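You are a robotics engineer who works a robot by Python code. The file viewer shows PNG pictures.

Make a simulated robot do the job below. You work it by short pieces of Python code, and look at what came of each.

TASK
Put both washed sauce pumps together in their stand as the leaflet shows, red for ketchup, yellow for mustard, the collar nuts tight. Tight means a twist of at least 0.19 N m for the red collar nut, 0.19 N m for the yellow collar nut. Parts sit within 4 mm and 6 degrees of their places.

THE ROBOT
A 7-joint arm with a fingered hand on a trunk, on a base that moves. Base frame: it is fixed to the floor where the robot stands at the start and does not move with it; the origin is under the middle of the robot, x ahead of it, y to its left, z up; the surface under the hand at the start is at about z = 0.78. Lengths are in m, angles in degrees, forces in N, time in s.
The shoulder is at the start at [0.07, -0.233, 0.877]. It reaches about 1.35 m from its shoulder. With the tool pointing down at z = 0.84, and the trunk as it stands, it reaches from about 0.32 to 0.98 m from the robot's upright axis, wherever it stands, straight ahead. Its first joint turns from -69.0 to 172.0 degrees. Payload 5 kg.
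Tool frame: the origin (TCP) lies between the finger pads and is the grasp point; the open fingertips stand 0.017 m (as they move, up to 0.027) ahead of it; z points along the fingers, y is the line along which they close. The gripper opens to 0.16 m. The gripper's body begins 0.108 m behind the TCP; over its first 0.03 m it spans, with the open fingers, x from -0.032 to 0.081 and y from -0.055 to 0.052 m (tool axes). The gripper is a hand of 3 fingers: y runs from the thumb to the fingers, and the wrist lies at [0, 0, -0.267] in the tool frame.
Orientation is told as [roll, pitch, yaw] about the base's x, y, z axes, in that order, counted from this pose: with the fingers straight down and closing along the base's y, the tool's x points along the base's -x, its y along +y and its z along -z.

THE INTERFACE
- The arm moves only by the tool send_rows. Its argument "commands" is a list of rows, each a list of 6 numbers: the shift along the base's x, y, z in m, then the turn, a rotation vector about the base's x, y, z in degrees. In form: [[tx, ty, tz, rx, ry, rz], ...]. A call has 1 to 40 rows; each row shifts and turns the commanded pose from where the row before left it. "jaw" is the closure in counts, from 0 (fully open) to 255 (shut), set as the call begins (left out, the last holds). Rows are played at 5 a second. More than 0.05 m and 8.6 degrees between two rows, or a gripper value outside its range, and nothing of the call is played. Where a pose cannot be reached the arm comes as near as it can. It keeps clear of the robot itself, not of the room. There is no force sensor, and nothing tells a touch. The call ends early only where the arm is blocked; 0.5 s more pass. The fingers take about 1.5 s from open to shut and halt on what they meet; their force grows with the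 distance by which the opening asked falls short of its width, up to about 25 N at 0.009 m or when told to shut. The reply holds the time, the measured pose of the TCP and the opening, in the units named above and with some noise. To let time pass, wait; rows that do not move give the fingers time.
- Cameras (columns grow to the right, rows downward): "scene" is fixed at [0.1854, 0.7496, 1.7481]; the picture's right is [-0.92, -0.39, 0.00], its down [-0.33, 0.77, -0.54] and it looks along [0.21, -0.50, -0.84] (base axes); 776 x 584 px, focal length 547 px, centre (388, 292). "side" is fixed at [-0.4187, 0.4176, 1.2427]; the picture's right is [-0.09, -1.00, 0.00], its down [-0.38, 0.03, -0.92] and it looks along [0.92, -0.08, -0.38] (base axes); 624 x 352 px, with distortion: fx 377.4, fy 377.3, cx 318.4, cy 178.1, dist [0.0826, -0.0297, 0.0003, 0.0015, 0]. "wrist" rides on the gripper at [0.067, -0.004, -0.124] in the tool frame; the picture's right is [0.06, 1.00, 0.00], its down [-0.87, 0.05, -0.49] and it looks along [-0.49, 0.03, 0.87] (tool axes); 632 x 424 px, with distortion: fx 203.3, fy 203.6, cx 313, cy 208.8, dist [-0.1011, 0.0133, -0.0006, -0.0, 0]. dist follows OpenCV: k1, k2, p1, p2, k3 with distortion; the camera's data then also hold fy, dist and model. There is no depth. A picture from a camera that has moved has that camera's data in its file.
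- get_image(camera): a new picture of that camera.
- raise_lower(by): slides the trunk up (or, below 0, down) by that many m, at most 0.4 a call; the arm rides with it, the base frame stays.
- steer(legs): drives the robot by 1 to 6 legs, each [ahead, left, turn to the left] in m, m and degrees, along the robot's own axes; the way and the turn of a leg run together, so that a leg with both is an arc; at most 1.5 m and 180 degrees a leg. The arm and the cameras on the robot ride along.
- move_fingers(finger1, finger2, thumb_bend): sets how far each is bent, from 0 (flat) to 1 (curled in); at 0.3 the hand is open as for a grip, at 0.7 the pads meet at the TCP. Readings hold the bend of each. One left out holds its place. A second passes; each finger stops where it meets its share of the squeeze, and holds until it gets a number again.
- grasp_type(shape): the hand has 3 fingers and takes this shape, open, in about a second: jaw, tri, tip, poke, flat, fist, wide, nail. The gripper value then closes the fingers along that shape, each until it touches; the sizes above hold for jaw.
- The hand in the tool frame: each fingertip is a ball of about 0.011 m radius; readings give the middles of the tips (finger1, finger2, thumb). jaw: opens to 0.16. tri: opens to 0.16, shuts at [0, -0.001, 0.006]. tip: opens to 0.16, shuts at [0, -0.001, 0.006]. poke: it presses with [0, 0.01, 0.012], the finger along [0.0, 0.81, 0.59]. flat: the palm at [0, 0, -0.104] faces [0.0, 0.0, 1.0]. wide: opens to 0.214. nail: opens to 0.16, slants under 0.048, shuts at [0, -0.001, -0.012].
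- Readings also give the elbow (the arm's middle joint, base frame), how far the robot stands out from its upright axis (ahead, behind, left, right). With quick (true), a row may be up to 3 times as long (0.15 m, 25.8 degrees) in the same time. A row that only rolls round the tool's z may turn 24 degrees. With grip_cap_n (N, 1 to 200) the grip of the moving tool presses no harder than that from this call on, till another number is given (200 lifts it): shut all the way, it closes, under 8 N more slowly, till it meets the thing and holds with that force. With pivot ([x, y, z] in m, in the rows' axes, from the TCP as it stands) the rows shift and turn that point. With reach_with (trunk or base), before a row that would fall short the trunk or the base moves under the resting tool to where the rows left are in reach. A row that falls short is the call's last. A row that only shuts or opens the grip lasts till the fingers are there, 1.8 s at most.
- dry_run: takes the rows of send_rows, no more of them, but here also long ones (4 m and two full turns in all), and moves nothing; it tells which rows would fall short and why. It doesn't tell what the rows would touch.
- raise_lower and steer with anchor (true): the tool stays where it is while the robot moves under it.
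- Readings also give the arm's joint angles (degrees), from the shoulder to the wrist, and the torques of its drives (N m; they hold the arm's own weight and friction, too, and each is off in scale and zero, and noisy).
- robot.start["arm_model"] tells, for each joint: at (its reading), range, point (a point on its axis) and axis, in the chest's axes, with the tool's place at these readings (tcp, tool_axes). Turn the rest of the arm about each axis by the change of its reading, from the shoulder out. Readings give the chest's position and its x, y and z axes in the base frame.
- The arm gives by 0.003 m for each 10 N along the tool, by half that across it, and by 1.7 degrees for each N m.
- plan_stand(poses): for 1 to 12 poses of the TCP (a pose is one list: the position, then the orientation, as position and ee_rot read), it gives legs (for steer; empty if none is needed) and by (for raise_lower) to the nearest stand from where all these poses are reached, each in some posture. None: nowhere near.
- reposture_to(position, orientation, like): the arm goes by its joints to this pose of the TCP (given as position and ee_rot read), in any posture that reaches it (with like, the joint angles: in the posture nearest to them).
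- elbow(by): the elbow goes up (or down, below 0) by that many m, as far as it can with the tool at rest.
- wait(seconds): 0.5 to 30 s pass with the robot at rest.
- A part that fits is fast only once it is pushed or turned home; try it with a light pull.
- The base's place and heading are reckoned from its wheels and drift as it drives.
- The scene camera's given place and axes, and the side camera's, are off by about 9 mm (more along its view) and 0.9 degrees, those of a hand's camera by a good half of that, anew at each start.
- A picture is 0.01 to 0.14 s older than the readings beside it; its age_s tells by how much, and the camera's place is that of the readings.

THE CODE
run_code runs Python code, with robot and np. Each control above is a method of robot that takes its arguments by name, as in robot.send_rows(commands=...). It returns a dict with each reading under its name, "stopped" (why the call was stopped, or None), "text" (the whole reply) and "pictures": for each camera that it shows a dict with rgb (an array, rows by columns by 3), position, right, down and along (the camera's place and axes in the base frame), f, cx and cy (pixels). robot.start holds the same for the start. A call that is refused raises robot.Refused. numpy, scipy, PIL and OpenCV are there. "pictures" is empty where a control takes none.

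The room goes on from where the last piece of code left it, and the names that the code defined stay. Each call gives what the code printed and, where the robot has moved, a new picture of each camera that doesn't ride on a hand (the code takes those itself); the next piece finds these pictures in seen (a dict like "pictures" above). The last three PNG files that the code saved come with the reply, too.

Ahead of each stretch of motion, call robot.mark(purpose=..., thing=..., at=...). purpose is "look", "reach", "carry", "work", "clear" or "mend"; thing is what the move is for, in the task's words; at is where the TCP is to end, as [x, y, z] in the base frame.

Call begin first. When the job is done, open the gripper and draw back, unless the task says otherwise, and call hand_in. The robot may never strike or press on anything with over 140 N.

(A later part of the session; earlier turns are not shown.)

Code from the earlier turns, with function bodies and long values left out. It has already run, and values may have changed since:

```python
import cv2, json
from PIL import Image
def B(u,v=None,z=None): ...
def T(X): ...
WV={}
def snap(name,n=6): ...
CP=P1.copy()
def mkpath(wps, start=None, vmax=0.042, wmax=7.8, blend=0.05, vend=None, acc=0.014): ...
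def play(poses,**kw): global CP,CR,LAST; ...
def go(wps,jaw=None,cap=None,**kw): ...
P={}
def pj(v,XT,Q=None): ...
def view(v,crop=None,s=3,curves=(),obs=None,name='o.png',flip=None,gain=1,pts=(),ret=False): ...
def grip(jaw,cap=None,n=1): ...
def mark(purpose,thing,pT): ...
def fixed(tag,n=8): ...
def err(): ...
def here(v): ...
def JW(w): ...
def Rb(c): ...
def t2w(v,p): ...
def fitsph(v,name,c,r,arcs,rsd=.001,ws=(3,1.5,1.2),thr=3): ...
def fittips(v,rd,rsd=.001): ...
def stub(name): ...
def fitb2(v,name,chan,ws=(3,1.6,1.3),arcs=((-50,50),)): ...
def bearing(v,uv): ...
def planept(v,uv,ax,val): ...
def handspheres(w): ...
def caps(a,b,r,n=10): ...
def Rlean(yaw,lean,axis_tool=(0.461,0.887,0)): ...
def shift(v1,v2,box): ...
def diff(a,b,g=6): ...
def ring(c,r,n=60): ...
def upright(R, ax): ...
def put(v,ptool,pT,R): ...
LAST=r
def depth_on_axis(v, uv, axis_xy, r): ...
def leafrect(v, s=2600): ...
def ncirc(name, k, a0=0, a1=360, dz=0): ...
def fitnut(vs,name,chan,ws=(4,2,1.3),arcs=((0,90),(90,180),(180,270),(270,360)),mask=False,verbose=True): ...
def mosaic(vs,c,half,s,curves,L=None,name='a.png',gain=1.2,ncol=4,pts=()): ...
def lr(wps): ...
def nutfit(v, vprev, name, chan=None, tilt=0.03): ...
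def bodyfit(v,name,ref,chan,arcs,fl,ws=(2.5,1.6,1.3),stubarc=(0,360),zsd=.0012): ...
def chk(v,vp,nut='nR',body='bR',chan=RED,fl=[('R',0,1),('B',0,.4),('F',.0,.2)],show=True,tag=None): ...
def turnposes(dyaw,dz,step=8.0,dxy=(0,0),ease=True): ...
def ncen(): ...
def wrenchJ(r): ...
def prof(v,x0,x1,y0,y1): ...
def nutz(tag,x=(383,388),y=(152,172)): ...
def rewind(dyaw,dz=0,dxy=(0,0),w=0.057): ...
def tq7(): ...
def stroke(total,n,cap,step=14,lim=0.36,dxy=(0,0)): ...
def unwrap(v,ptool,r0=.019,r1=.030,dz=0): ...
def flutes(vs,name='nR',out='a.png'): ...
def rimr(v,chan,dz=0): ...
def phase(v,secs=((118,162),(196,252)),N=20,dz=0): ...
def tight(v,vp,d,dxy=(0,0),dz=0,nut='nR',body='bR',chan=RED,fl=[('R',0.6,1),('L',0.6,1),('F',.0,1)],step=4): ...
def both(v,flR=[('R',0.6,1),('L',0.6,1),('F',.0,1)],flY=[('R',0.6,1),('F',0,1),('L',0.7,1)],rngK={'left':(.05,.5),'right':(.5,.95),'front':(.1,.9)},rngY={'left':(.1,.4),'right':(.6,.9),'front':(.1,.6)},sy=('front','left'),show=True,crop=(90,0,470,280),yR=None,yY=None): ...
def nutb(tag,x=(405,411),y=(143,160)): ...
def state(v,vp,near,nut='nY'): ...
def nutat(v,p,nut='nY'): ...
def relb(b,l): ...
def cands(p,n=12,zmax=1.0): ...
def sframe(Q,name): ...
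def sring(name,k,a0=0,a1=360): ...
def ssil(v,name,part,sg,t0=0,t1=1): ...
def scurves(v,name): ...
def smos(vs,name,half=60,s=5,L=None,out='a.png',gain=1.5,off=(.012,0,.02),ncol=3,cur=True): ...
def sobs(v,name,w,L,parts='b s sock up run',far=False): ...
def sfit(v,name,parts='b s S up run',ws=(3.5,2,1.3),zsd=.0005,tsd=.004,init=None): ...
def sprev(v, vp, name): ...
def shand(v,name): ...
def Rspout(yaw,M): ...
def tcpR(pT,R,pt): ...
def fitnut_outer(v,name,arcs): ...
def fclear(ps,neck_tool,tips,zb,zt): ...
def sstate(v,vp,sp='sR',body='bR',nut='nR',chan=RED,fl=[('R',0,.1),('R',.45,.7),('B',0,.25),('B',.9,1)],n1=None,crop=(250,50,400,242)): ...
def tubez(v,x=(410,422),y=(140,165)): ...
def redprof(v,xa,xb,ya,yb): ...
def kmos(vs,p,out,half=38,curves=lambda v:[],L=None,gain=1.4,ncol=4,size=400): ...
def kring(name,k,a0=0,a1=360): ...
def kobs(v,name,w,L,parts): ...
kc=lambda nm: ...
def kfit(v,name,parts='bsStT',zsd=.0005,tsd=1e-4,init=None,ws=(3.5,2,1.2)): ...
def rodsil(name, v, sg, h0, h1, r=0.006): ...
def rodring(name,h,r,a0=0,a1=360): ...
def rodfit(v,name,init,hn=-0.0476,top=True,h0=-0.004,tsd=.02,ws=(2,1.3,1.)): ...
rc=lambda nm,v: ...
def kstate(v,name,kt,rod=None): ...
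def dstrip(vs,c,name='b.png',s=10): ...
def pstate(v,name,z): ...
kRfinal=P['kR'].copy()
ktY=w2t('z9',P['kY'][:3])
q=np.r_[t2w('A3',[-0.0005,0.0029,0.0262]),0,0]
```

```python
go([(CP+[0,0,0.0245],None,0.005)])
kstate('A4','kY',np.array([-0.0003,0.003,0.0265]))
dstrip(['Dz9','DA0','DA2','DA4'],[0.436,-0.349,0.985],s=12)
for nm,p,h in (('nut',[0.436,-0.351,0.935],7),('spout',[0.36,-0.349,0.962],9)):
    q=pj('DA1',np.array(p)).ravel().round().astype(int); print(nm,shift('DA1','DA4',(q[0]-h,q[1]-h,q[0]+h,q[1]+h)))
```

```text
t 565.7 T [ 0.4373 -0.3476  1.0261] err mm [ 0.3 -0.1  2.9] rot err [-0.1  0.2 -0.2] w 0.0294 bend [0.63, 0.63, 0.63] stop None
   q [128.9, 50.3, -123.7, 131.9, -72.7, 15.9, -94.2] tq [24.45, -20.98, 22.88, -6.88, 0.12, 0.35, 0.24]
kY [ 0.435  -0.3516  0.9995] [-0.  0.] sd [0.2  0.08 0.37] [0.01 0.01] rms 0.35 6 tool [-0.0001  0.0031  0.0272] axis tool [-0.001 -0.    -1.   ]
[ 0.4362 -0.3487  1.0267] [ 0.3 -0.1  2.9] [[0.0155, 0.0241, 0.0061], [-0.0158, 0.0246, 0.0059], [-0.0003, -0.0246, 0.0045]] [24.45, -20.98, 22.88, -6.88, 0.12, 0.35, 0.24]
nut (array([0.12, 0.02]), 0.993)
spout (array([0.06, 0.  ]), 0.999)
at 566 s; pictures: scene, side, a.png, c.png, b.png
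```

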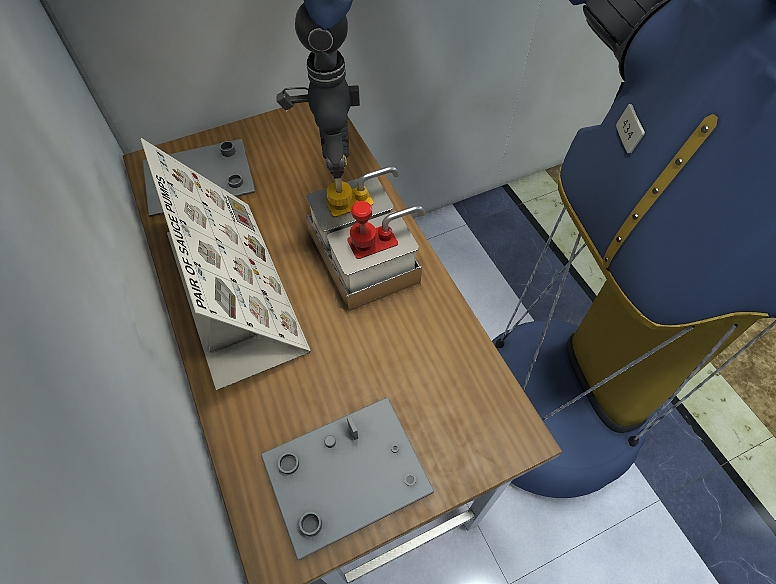

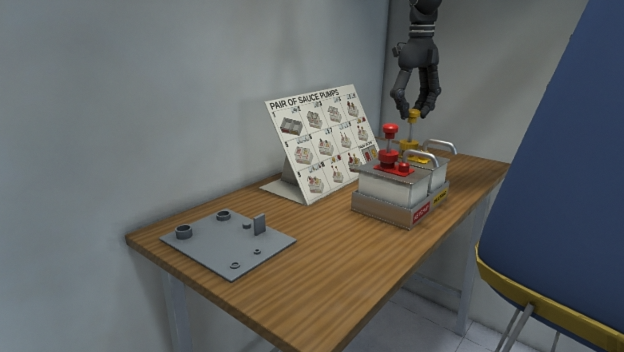

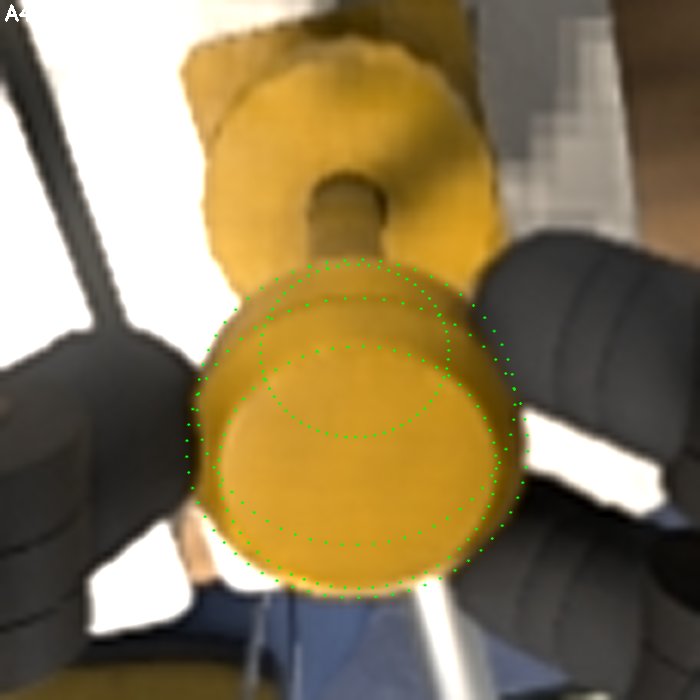

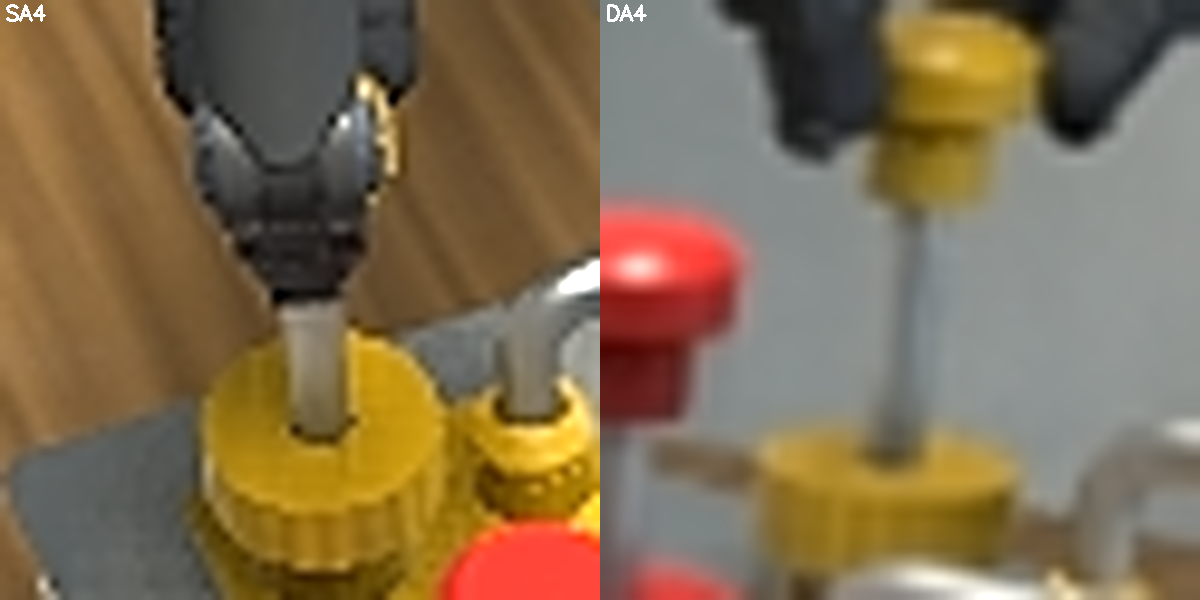

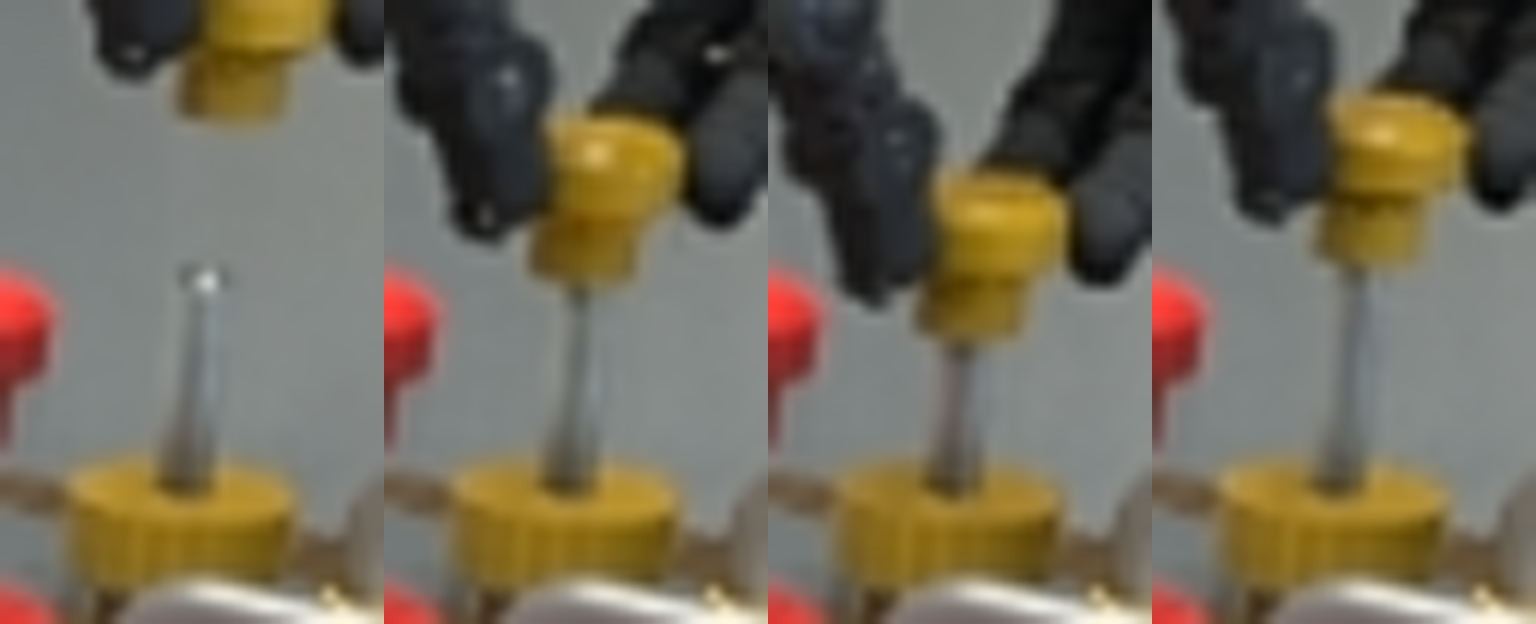

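```python
fixed('A4',40); snap('A4',20)
ims=[]
for v in ['Sz9','SA0','SA1','SA4']:
    q=pj(v,np.array([0.436,-0.349,0.985])).ravel().round().astype(int)
    ims.append(view(v,(q[0]-10,q[1]-14,q[0]+10,q[1]+20),18,[],ret=True,gain=1.3))
Image.fromarray(np.hstack(ims)).save('a.png')
ims=[]
for v in ['Dz9','DA0','DA1','DA4']:
    q=pj(v,np.array([0.436,-0.349,0.99])).ravel().round().astype(int)
    im=WV[v]['rgb'][q[1]-10:q[1]+18,q[0]-8:q[0]+8]
    ims.append(np.clip((cv2.resize(np.float32(im),None,fx=22,fy=22,interpolation=cv2.INTER_CUBIC)-60)*2.4,0,255).astype(np.uint8))
Image.fromarray(np.hstack(ims)).save('b.png')
ims=[view(v,(290,140,345,190),10,rc('rY',v),ret=True,gain=1.5) for v in ['A0','A1','A4']]
Image.fromarray(np.hstack(ims)).save('c.png')
```

```text
at 566 s; pictures: a.png, b.png, c.png
```

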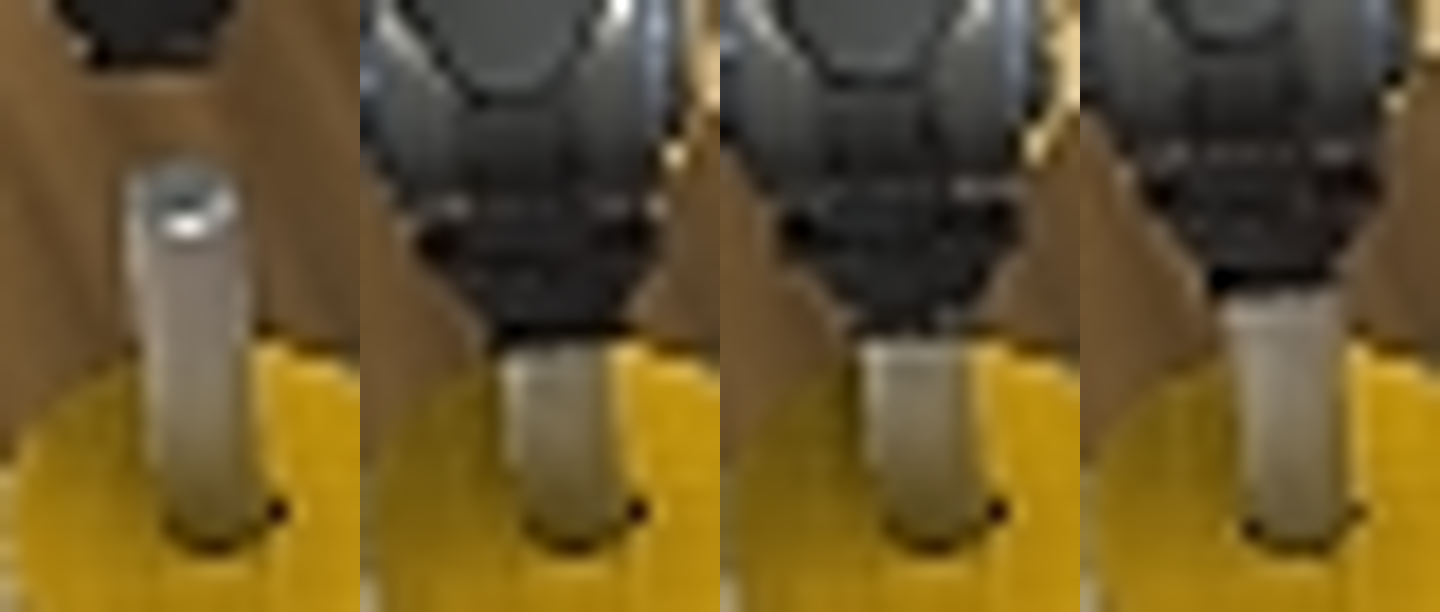

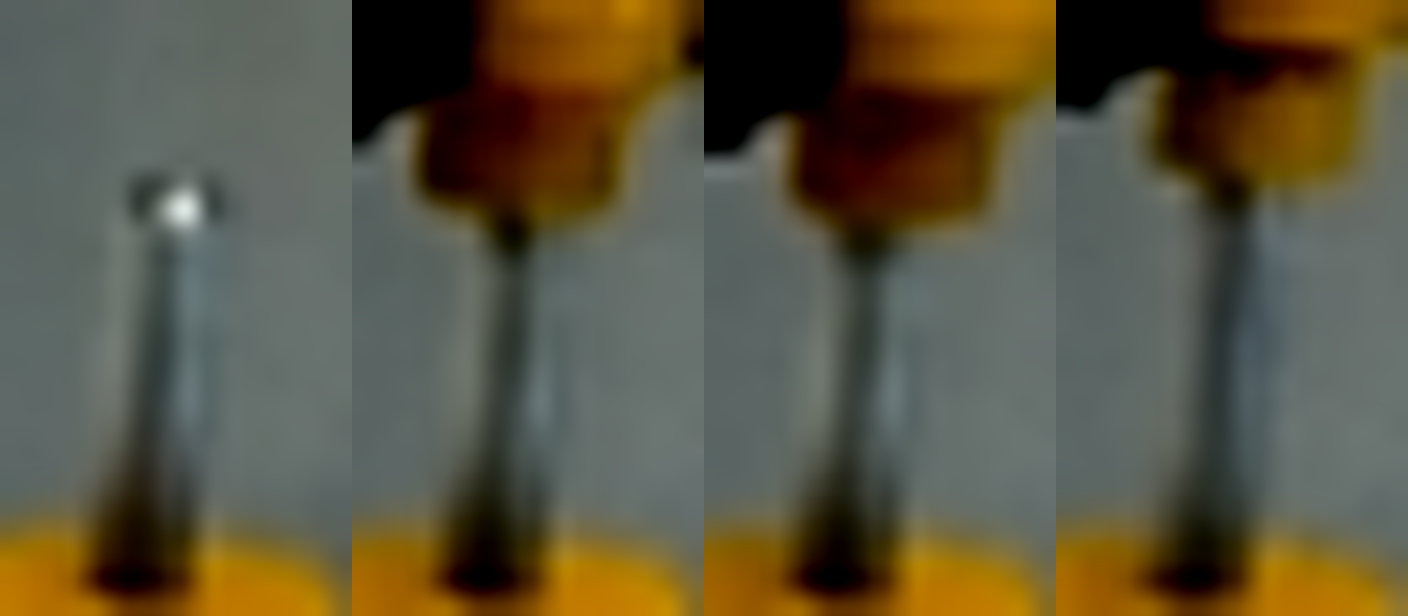

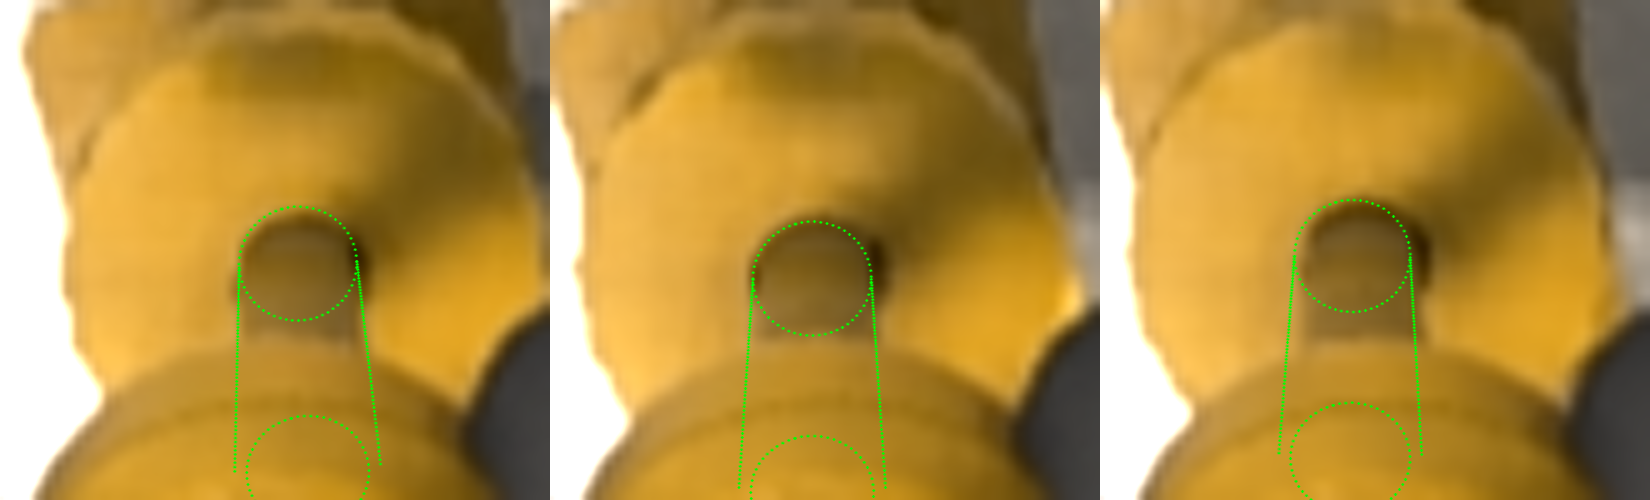

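```python
go([(CP+[0,0,0.006],None,0.003)])
snap('A5'); fixed('A5',30); q=np.r_[t2w('A5',[-0.0001,0.003,0.027]),0,0]; L=kfit('A5','kY',tsd=1e-4,zsd=.0015,init=q)
ims=[]
for v in ['Dz9','DA1','DA4','DA5']:
    q=pj(v,np.array([0.436,-0.349,0.99])).ravel().round().astype(int)
    im=WV[v]['rgb'][q[1]-10:q[1]+22,q[0]-8:q[0]+8]
    ims.append(np.clip((cv2.resize(np.float32(im),None,fx=22,fy=22,interpolation=cv2.INTER_CUBIC)-60)*2.4,0,255).astype(np.uint8))
Image.fromarray(np.hstack(ims)).save('b.png')
for nm,p,h in (('nut',[0.436,-0.351,0.935],7),('spout',[0.36,-0.349,0.962],9)):
    q=pj('DA1',np.array(p)).ravel().round().astype(int); print(nm,shift('DA1','DA5',(q[0]-h,q[1]-h,q[0]+h,q[1]+h)))
```

```text
t 566.4 T [ 0.4372 -0.3494  1.0318] err mm [ 0.2 -1.9  2.6] rot err [ 0.   0.1 -0.2] w 0.0293 bend [0.64, 0.64, 0.63] stop None
   q [129.3, 50.5, -123.5, 131.8, -73.1, 16.5, -94.4] tq [26.06, -20.57, 24.66, -7.15, 0.12, 0.19, 0.25]
kY [ 0.4354 -0.3519  1.0048] [-0. -0.] sd [0.2  0.09 0.39] [0.01 0.01] rms 0.33 6 tool [-0.0001  0.0031  0.0273] axis tool [-0.001  0.001 -1.   ]
nut (array([ 0.21, -0.09]), 0.968)
spout (array([ 0.17, -0.06]), 0.992)
at 567 s; pictures: scene, side, b.png
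```

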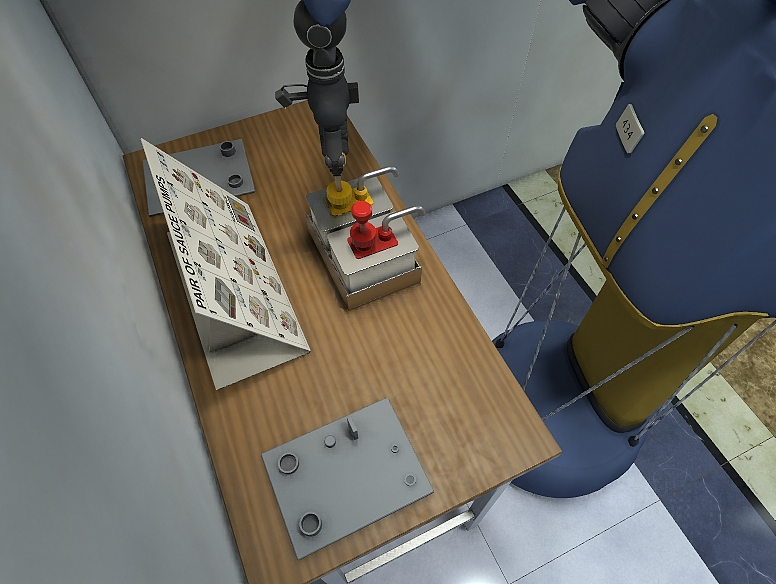

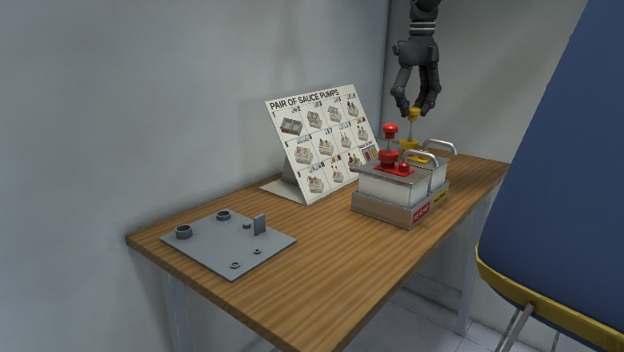

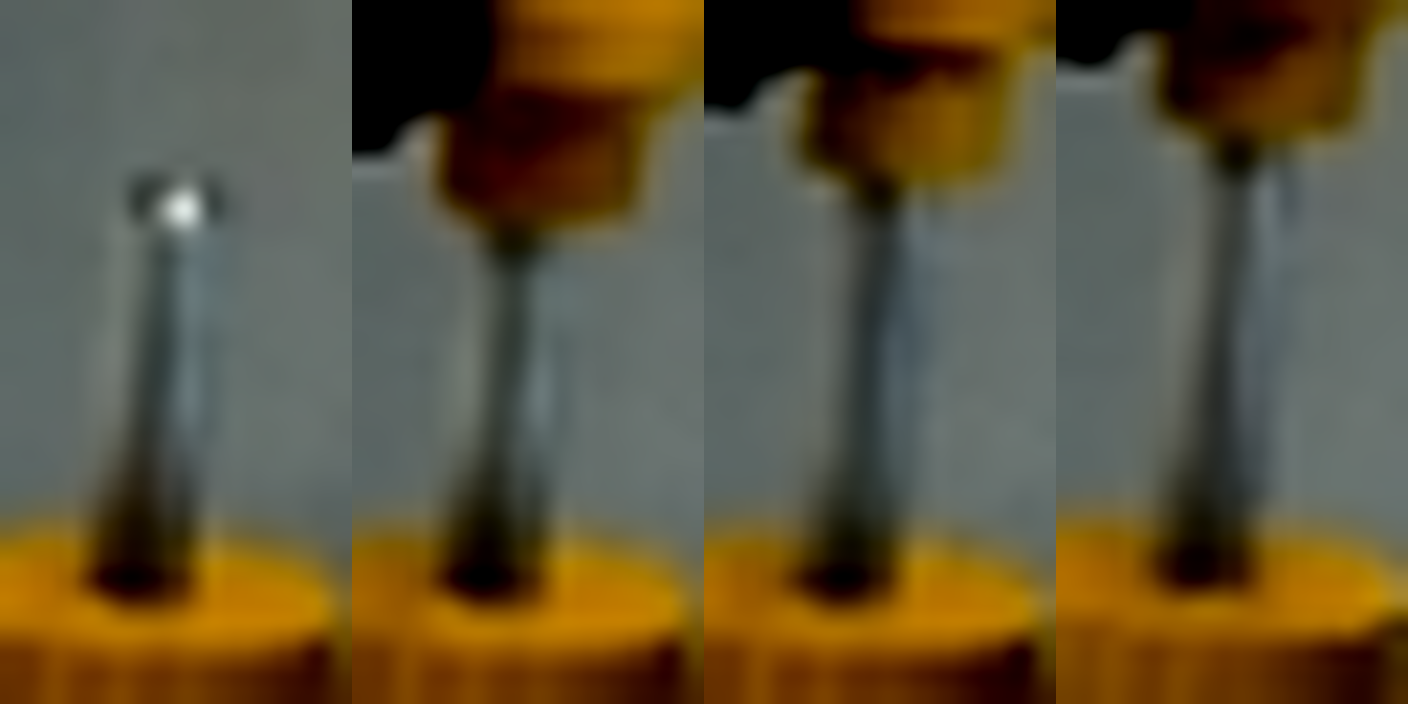

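```python
go([(CP+B((0.0,0.0003,-0.0252)),None,0.007)])
mark('clear','yellow knob',T(CP)+[0,0,0.12])
grip(JW(0.062),200)
snap('A6'); fixed('A6',16); L=kfit('A6','kY',parts='bsStTF',tsd=.03,zsd=.002,init=np.r_[t2w('A6',[0,0.003,0.027]),0,0]); print(here('A6'))
view('A6',(230,110,410,270),5,kc('kY')('A6'),obs=L,name='a.png',gain=1.2)
dstrip(['DA2','DA6'],[0.436,-0.349,0.975],s=12)
for nm,p,h in (('nut',[0.436,-0.351,0.935],7),('spout',[0.36,-0.349,0.962],9)):
    q=pj('DA1',np.array(p)).ravel().round().astype(int); print(nm,shift('DA1','DA6',(q[0]-h,q[1]-h,q[0]+h,q[1]+h)))
```

```text
t 567.7 T [ 0.4366 -0.347   1.0089] err mm [-0.4  0.2  4.9] rot err [-0.1  0.2 -0.2] w 0.0294 bend [0.64, 0.64, 0.63] stop None
   q [127.4, 50.1, -124.4, 132.0, -71.8, 13.9, -93.9] tq [23.24, -18.58, 20.67, -4.44, 0.3, 0.47, 0.24]
t 568.9 T [ 0.4378 -0.347   1.0088] err mm [0.8 0.3 4.8] rot err [ 0.   0.1 -0.2] w 0.0622 bend [0.55, 0.55, 0.54] stop None
   q [127.3, 50.3, -124.5, 132.0, -71.7, 13.8, -94.1] tq [24.68, -19.18, 21.56, -5.84, -0.01, 0.37, 0.17]
   tips [[0.0151, 0.0406, 0.0062], [-0.0155, 0.0403, 0.0059], [0.0001, -0.0428, 0.0052]]
kY [ 0.4378 -0.3498  0.9814] [-0.92  0.34] sd [0.41 0.29 0.39] [0.62 0.64] rms 0.26 7 tool [0.0014 0.0018 0.0257] axis tool [-0.017 -0.    -1.   ]
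[ 0.4371 -0.3476  1.0071]
nut (array([0.09, 0.  ]), 0.994)
spout (array([-0.02, -0.02]), 0.997)
at 569 s; pictures: scene, side, a.png, b.png
```

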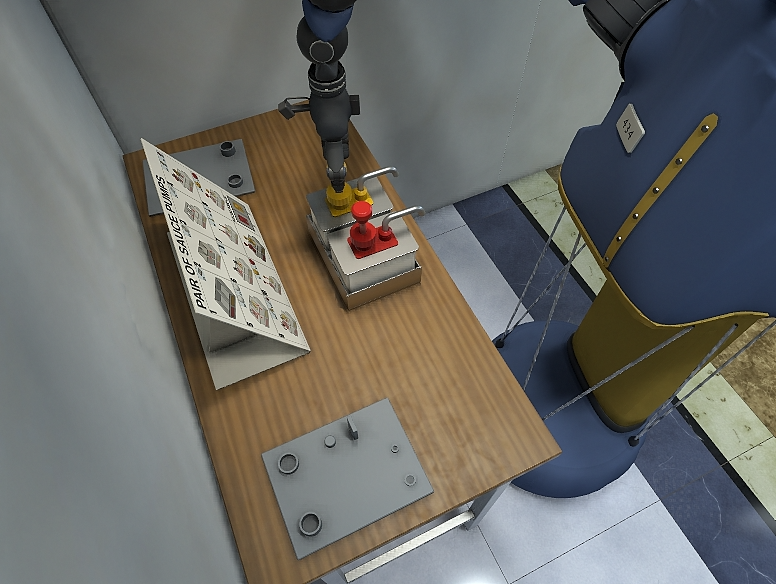

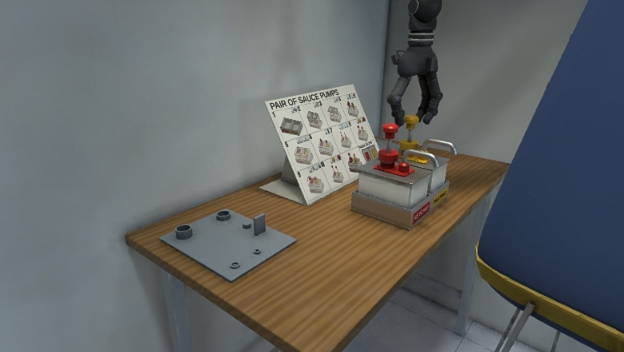

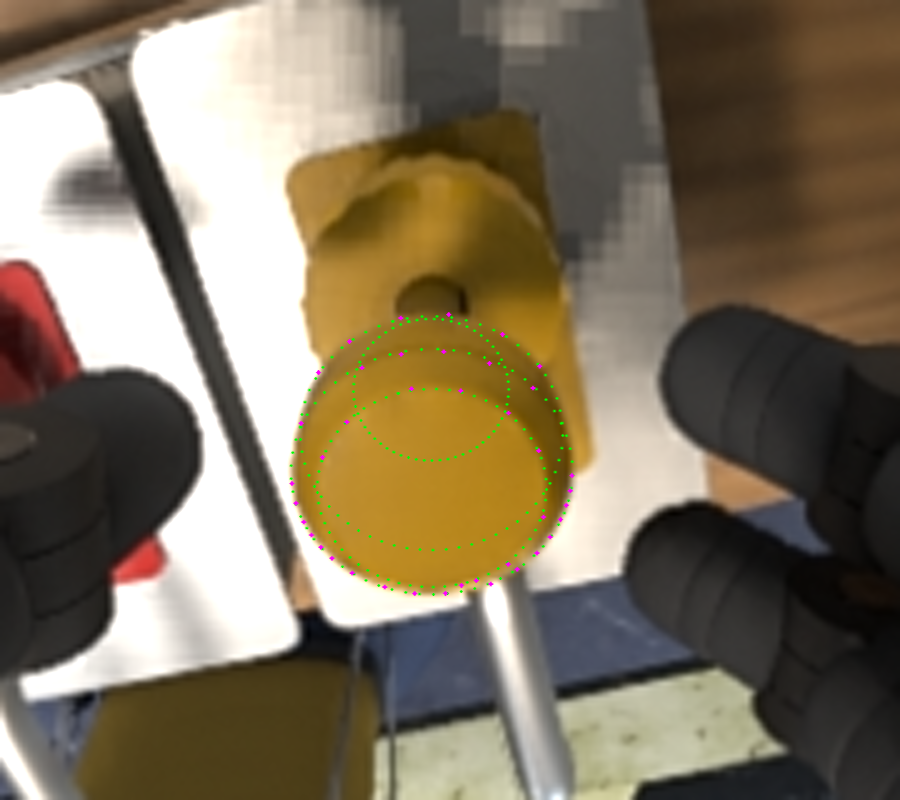

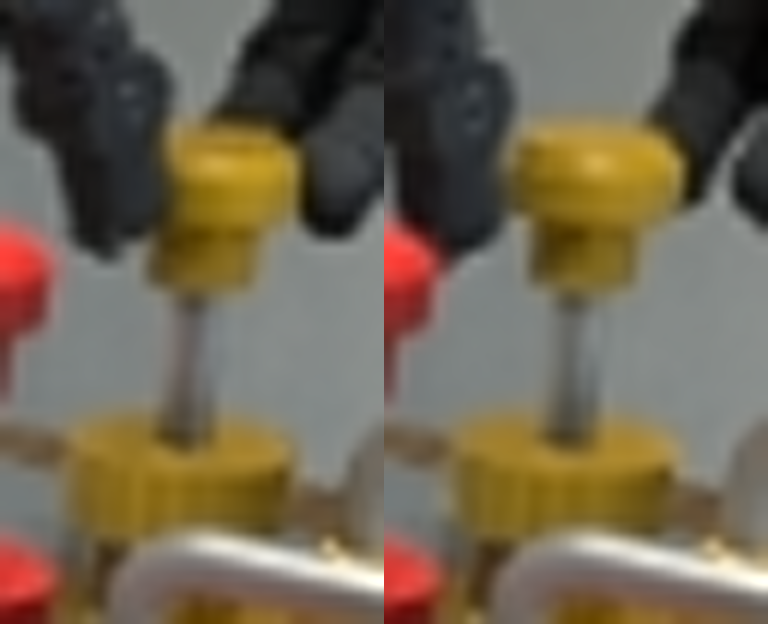

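```python
c=T(CP); tgt=np.array([0.44,-0.335,1.16]); mark('clear','yellow knob',tgt)
pp=mkpath([(B((c[0],c[1],1.07)),None,0.03),(B(tgt),None,0.035)],blend=0.03)
k=[i for i,p in enumerate(pp) if p[0][2]>1.05][0]+1
play(pp[:k]); play(pp[k:],jaw=JW(0.12))
snap('A7',10); fixed('A7',20)
view('A7',None,2,[],name='a.png',gain=1.0)
q=pj('SA7',np.array([0.41,-0.29,0.92])).ravel().astype(int); view('SA7',(q[0]-85,q[1]-85,q[0]+85,q[1]+85),6,[],name='b.png',gain=1.15)
q=pj('DA7',np.array([0.41,-0.29,0.92])).ravel().astype(int); view('DA7',(q[0]-70,q[1]-65,q[0]+70,q[1]+65),7,[],name='c.png',gain=1.15)
```

```text
t 569.8 T [ 0.4358 -0.3477  1.0561] err mm [-1.3 -0.6  5. ] rot err [-0.   0.  -0.2] w 0.0627 bend [0.54, 0.55, 0.54] stop None
   q [131.5, 50.3, -122.8, 131.6, -73.9, 19.0, -94.4] tq [23.94, -21.63, 21.86, -7.82, 0.02, 0.33, 0.21]
t 571.0 T [ 0.4377 -0.3372  1.1627] err mm [-2.3 -2.2  2.7] rot err [-0.   0.  -0.2] w 0.1166 bend [0.4, 0.4, 0.41] stop None
   q [142.5, 47.4, -123.0, 128.9, -75.8, 30.9, -95.7] tq [22.45, -23.61, 20.28, -11.95, -0.1, 0.37, 0.23]
at 571 s; pictures: scene, side, a.png, b.png, c.png
```

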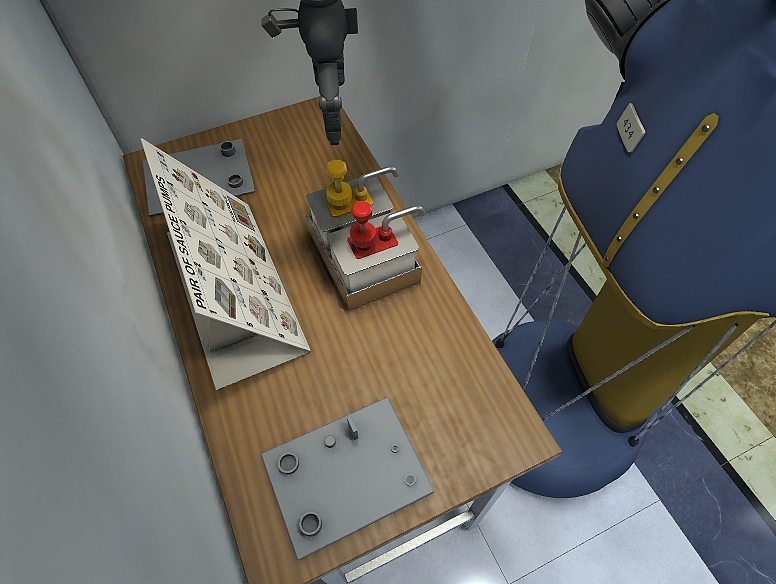

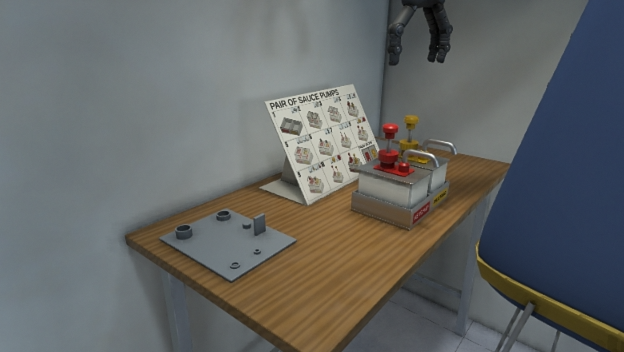

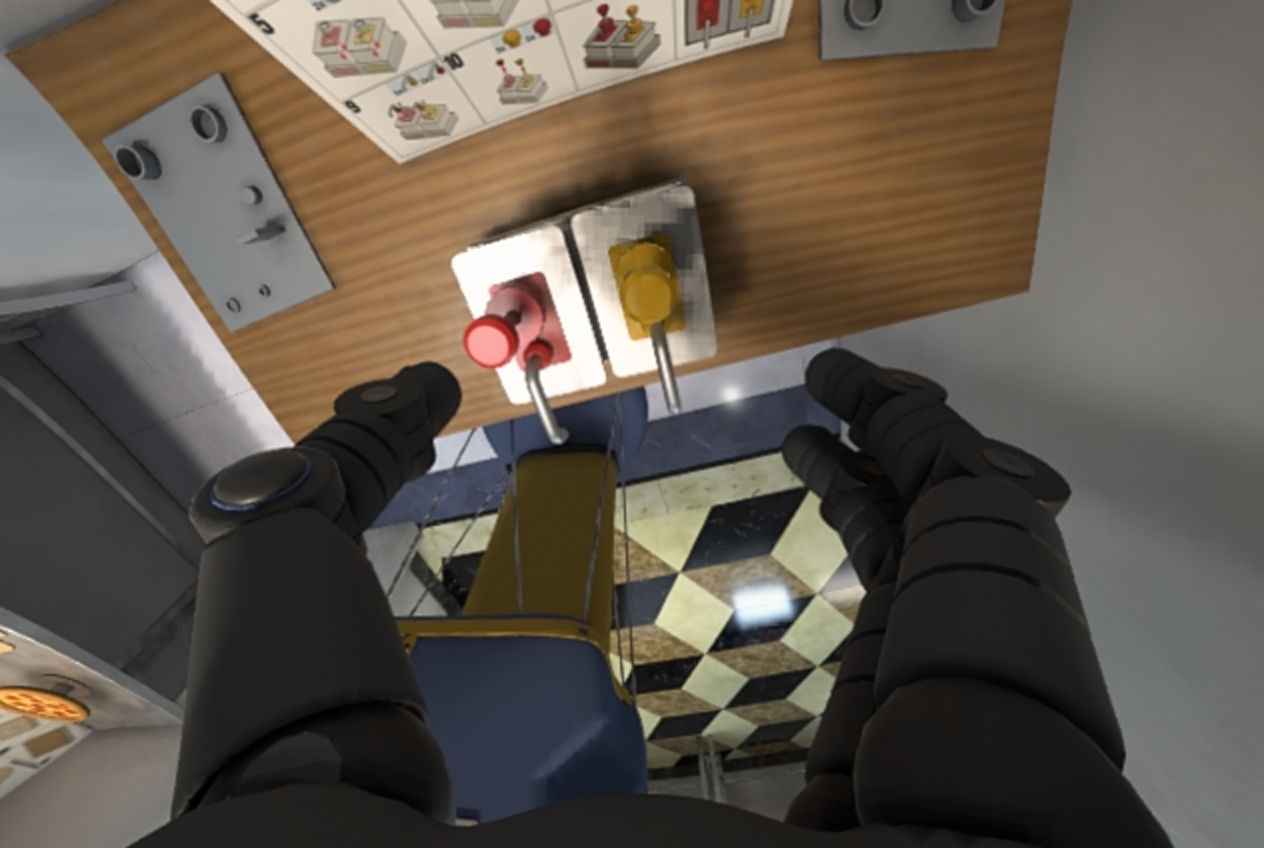

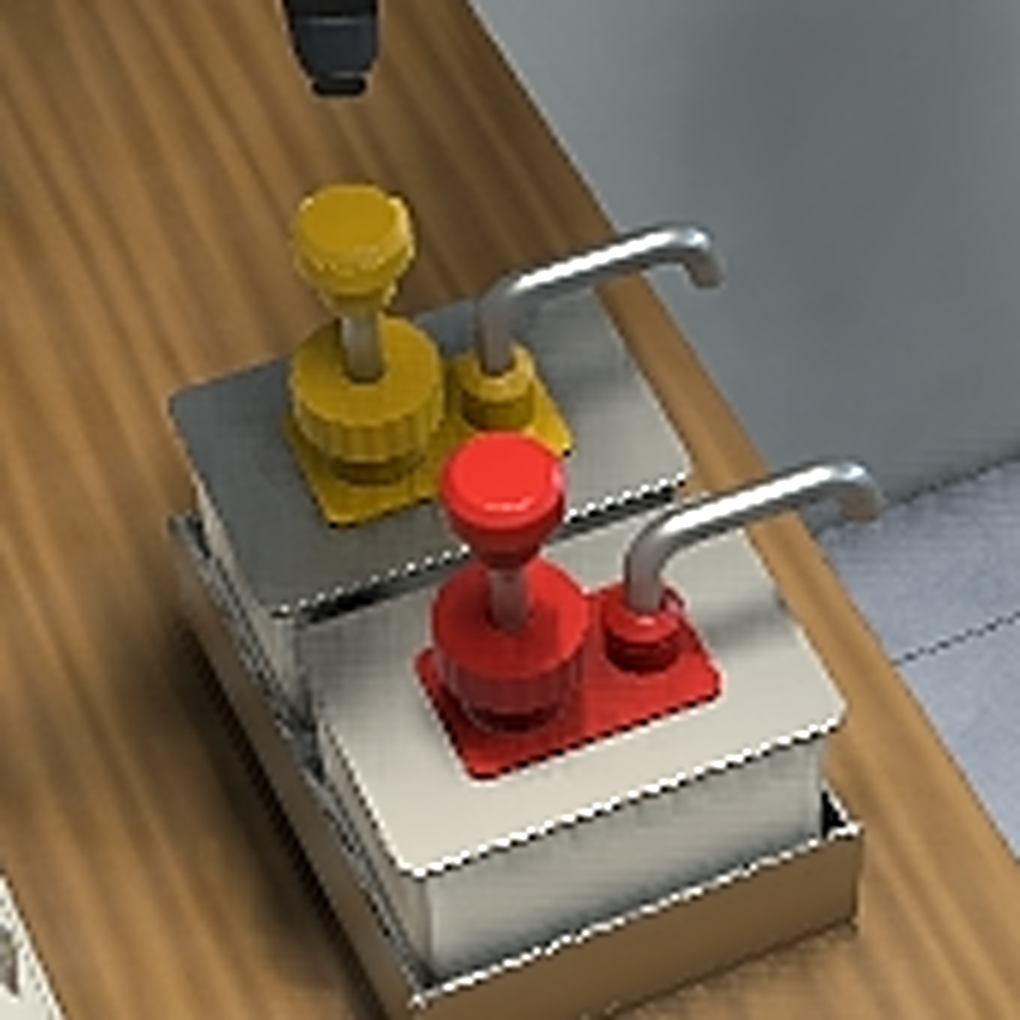

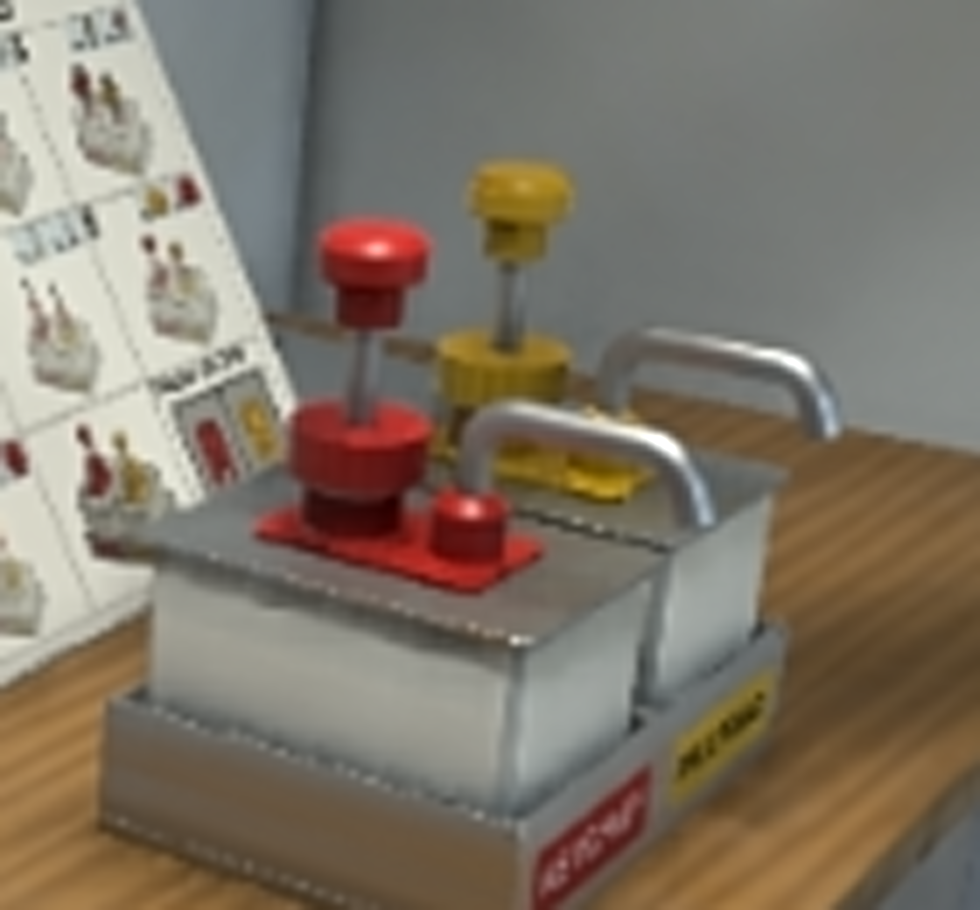

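```python
pts={'red spout':[0.34,-0.231,0.96],'yel spout':[0.34,-0.348,0.96],'red nut':[0.438,-0.234,0.925],'red flange front':[0.375,-0.21,0.902],'lid K front corner':[0.335,-0.178,0.9],'lid K back corner':[0.49,-0.18,0.9],'lid Y back corner':[0.488,-0.405,0.9],'stand corner':[0.49,-0.175,0.83]}
for a,b in (('Sx8','SA7'),('Dx8','DA7')):
    for nm,p in pts.items():
        q=pj(a,np.array(p)).ravel().round().astype(int); h=9
        try: print(a,nm,shift(a,b,(q[0]-h,q[1]-h,q[0]+h,q[1]+h)))
        except Exception as e: print(a,nm,'n/a')
s0=robot.start['pictures']['scene']['rgb']; s1=np.clip(WV['SA7']['rgb'],0,255).astype(np.uint8)
Image.fromarray(np.hstack([s0[60:584,100:600],s1[60:584,100:600]])).resize((1500,786)).save('a.png')
for nm,box in (('leaflet',(165,200,260,330)),('yellow mat corner',(280,535,320,565)),('stand side',(345,285,400,310))):
    try: print(nm,shift('Sq0','SA7',box))
    except Exception as e: print(nm,'n/a')
for nm,q in (('kR',kRfinal),('kY',P['kY'])): print(nm,q[:3])
print(LAST['grip_width'])
```

```text
Sx8 red spout (array([-0.03, -0.02]), 0.999)
Sx8 yel spout (array([-0.31,  0.02]), 0.925)
Sx8 red nut (array([-1.  ,  0.81]), 0.451)
Sx8 red flange front (array([-0.01, -0.01]), 0.997)
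Sx8 lid K front corner (array([-0.05,  0.03]), 0.986)
Sx8 lid K back corner (array([0.04, 0.03]), 0.992)
Sx8 lid Y back corner n/a
Sx8 stand corner (array([0.01, 0.02]), 0.996)
Dx8 red spout (array([-0.,  0.]), 0.947)
Dx8 yel spout (array([0.04, 0.03]), 0.966)
Dx8 red nut (array([0.18, 0.  ]), 0.967)
Dx8 red flange front (array([ 0.05, -0.03]), 0.996)
Dx8 lid K front corner (array([ 0.01, -0.01]), 0.999)
Dx8 lid K back corner (array([-0.02,  0.03]), 0.996)
Dx8 lid Y back corner (array([-0.23, -0.36]), 0.606)
Dx8 stand corner (array([-0.06,  0.1 ]), 0.99)
leaflet (array([-0., -0.]), 1.0)
yellow mat corner (array([-0.01, -0.02]), 0.997)
stand side (array([-0.01,  0.  ]), 0.877)
kR [ 0.4365 -0.2329  0.9819]
kY [ 0.4378 -0.3498  0.9814]
0.1166
at 571 s; pictures: a.png
```

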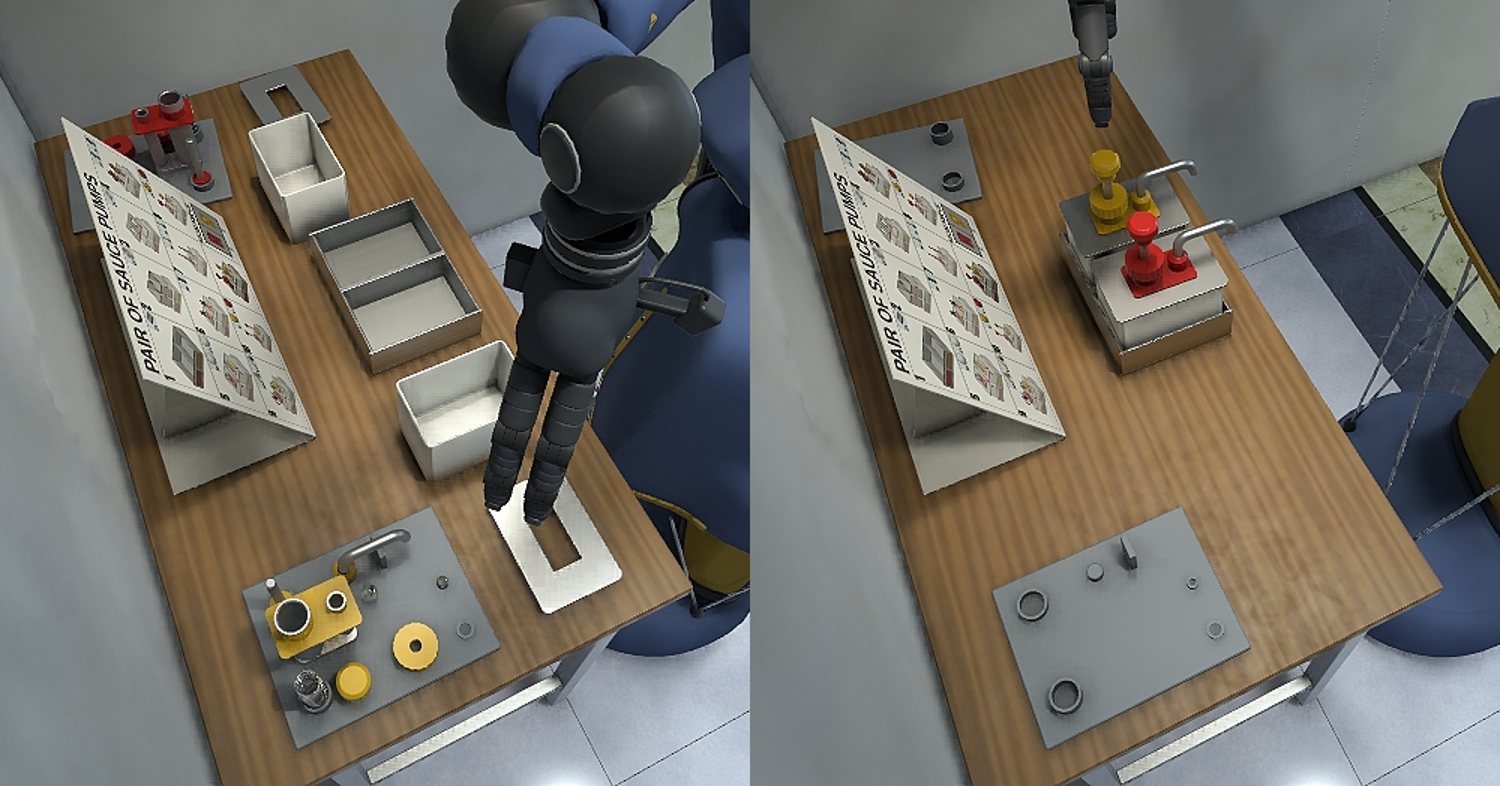

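Request:
hand_in()

```text
Handed in.
```

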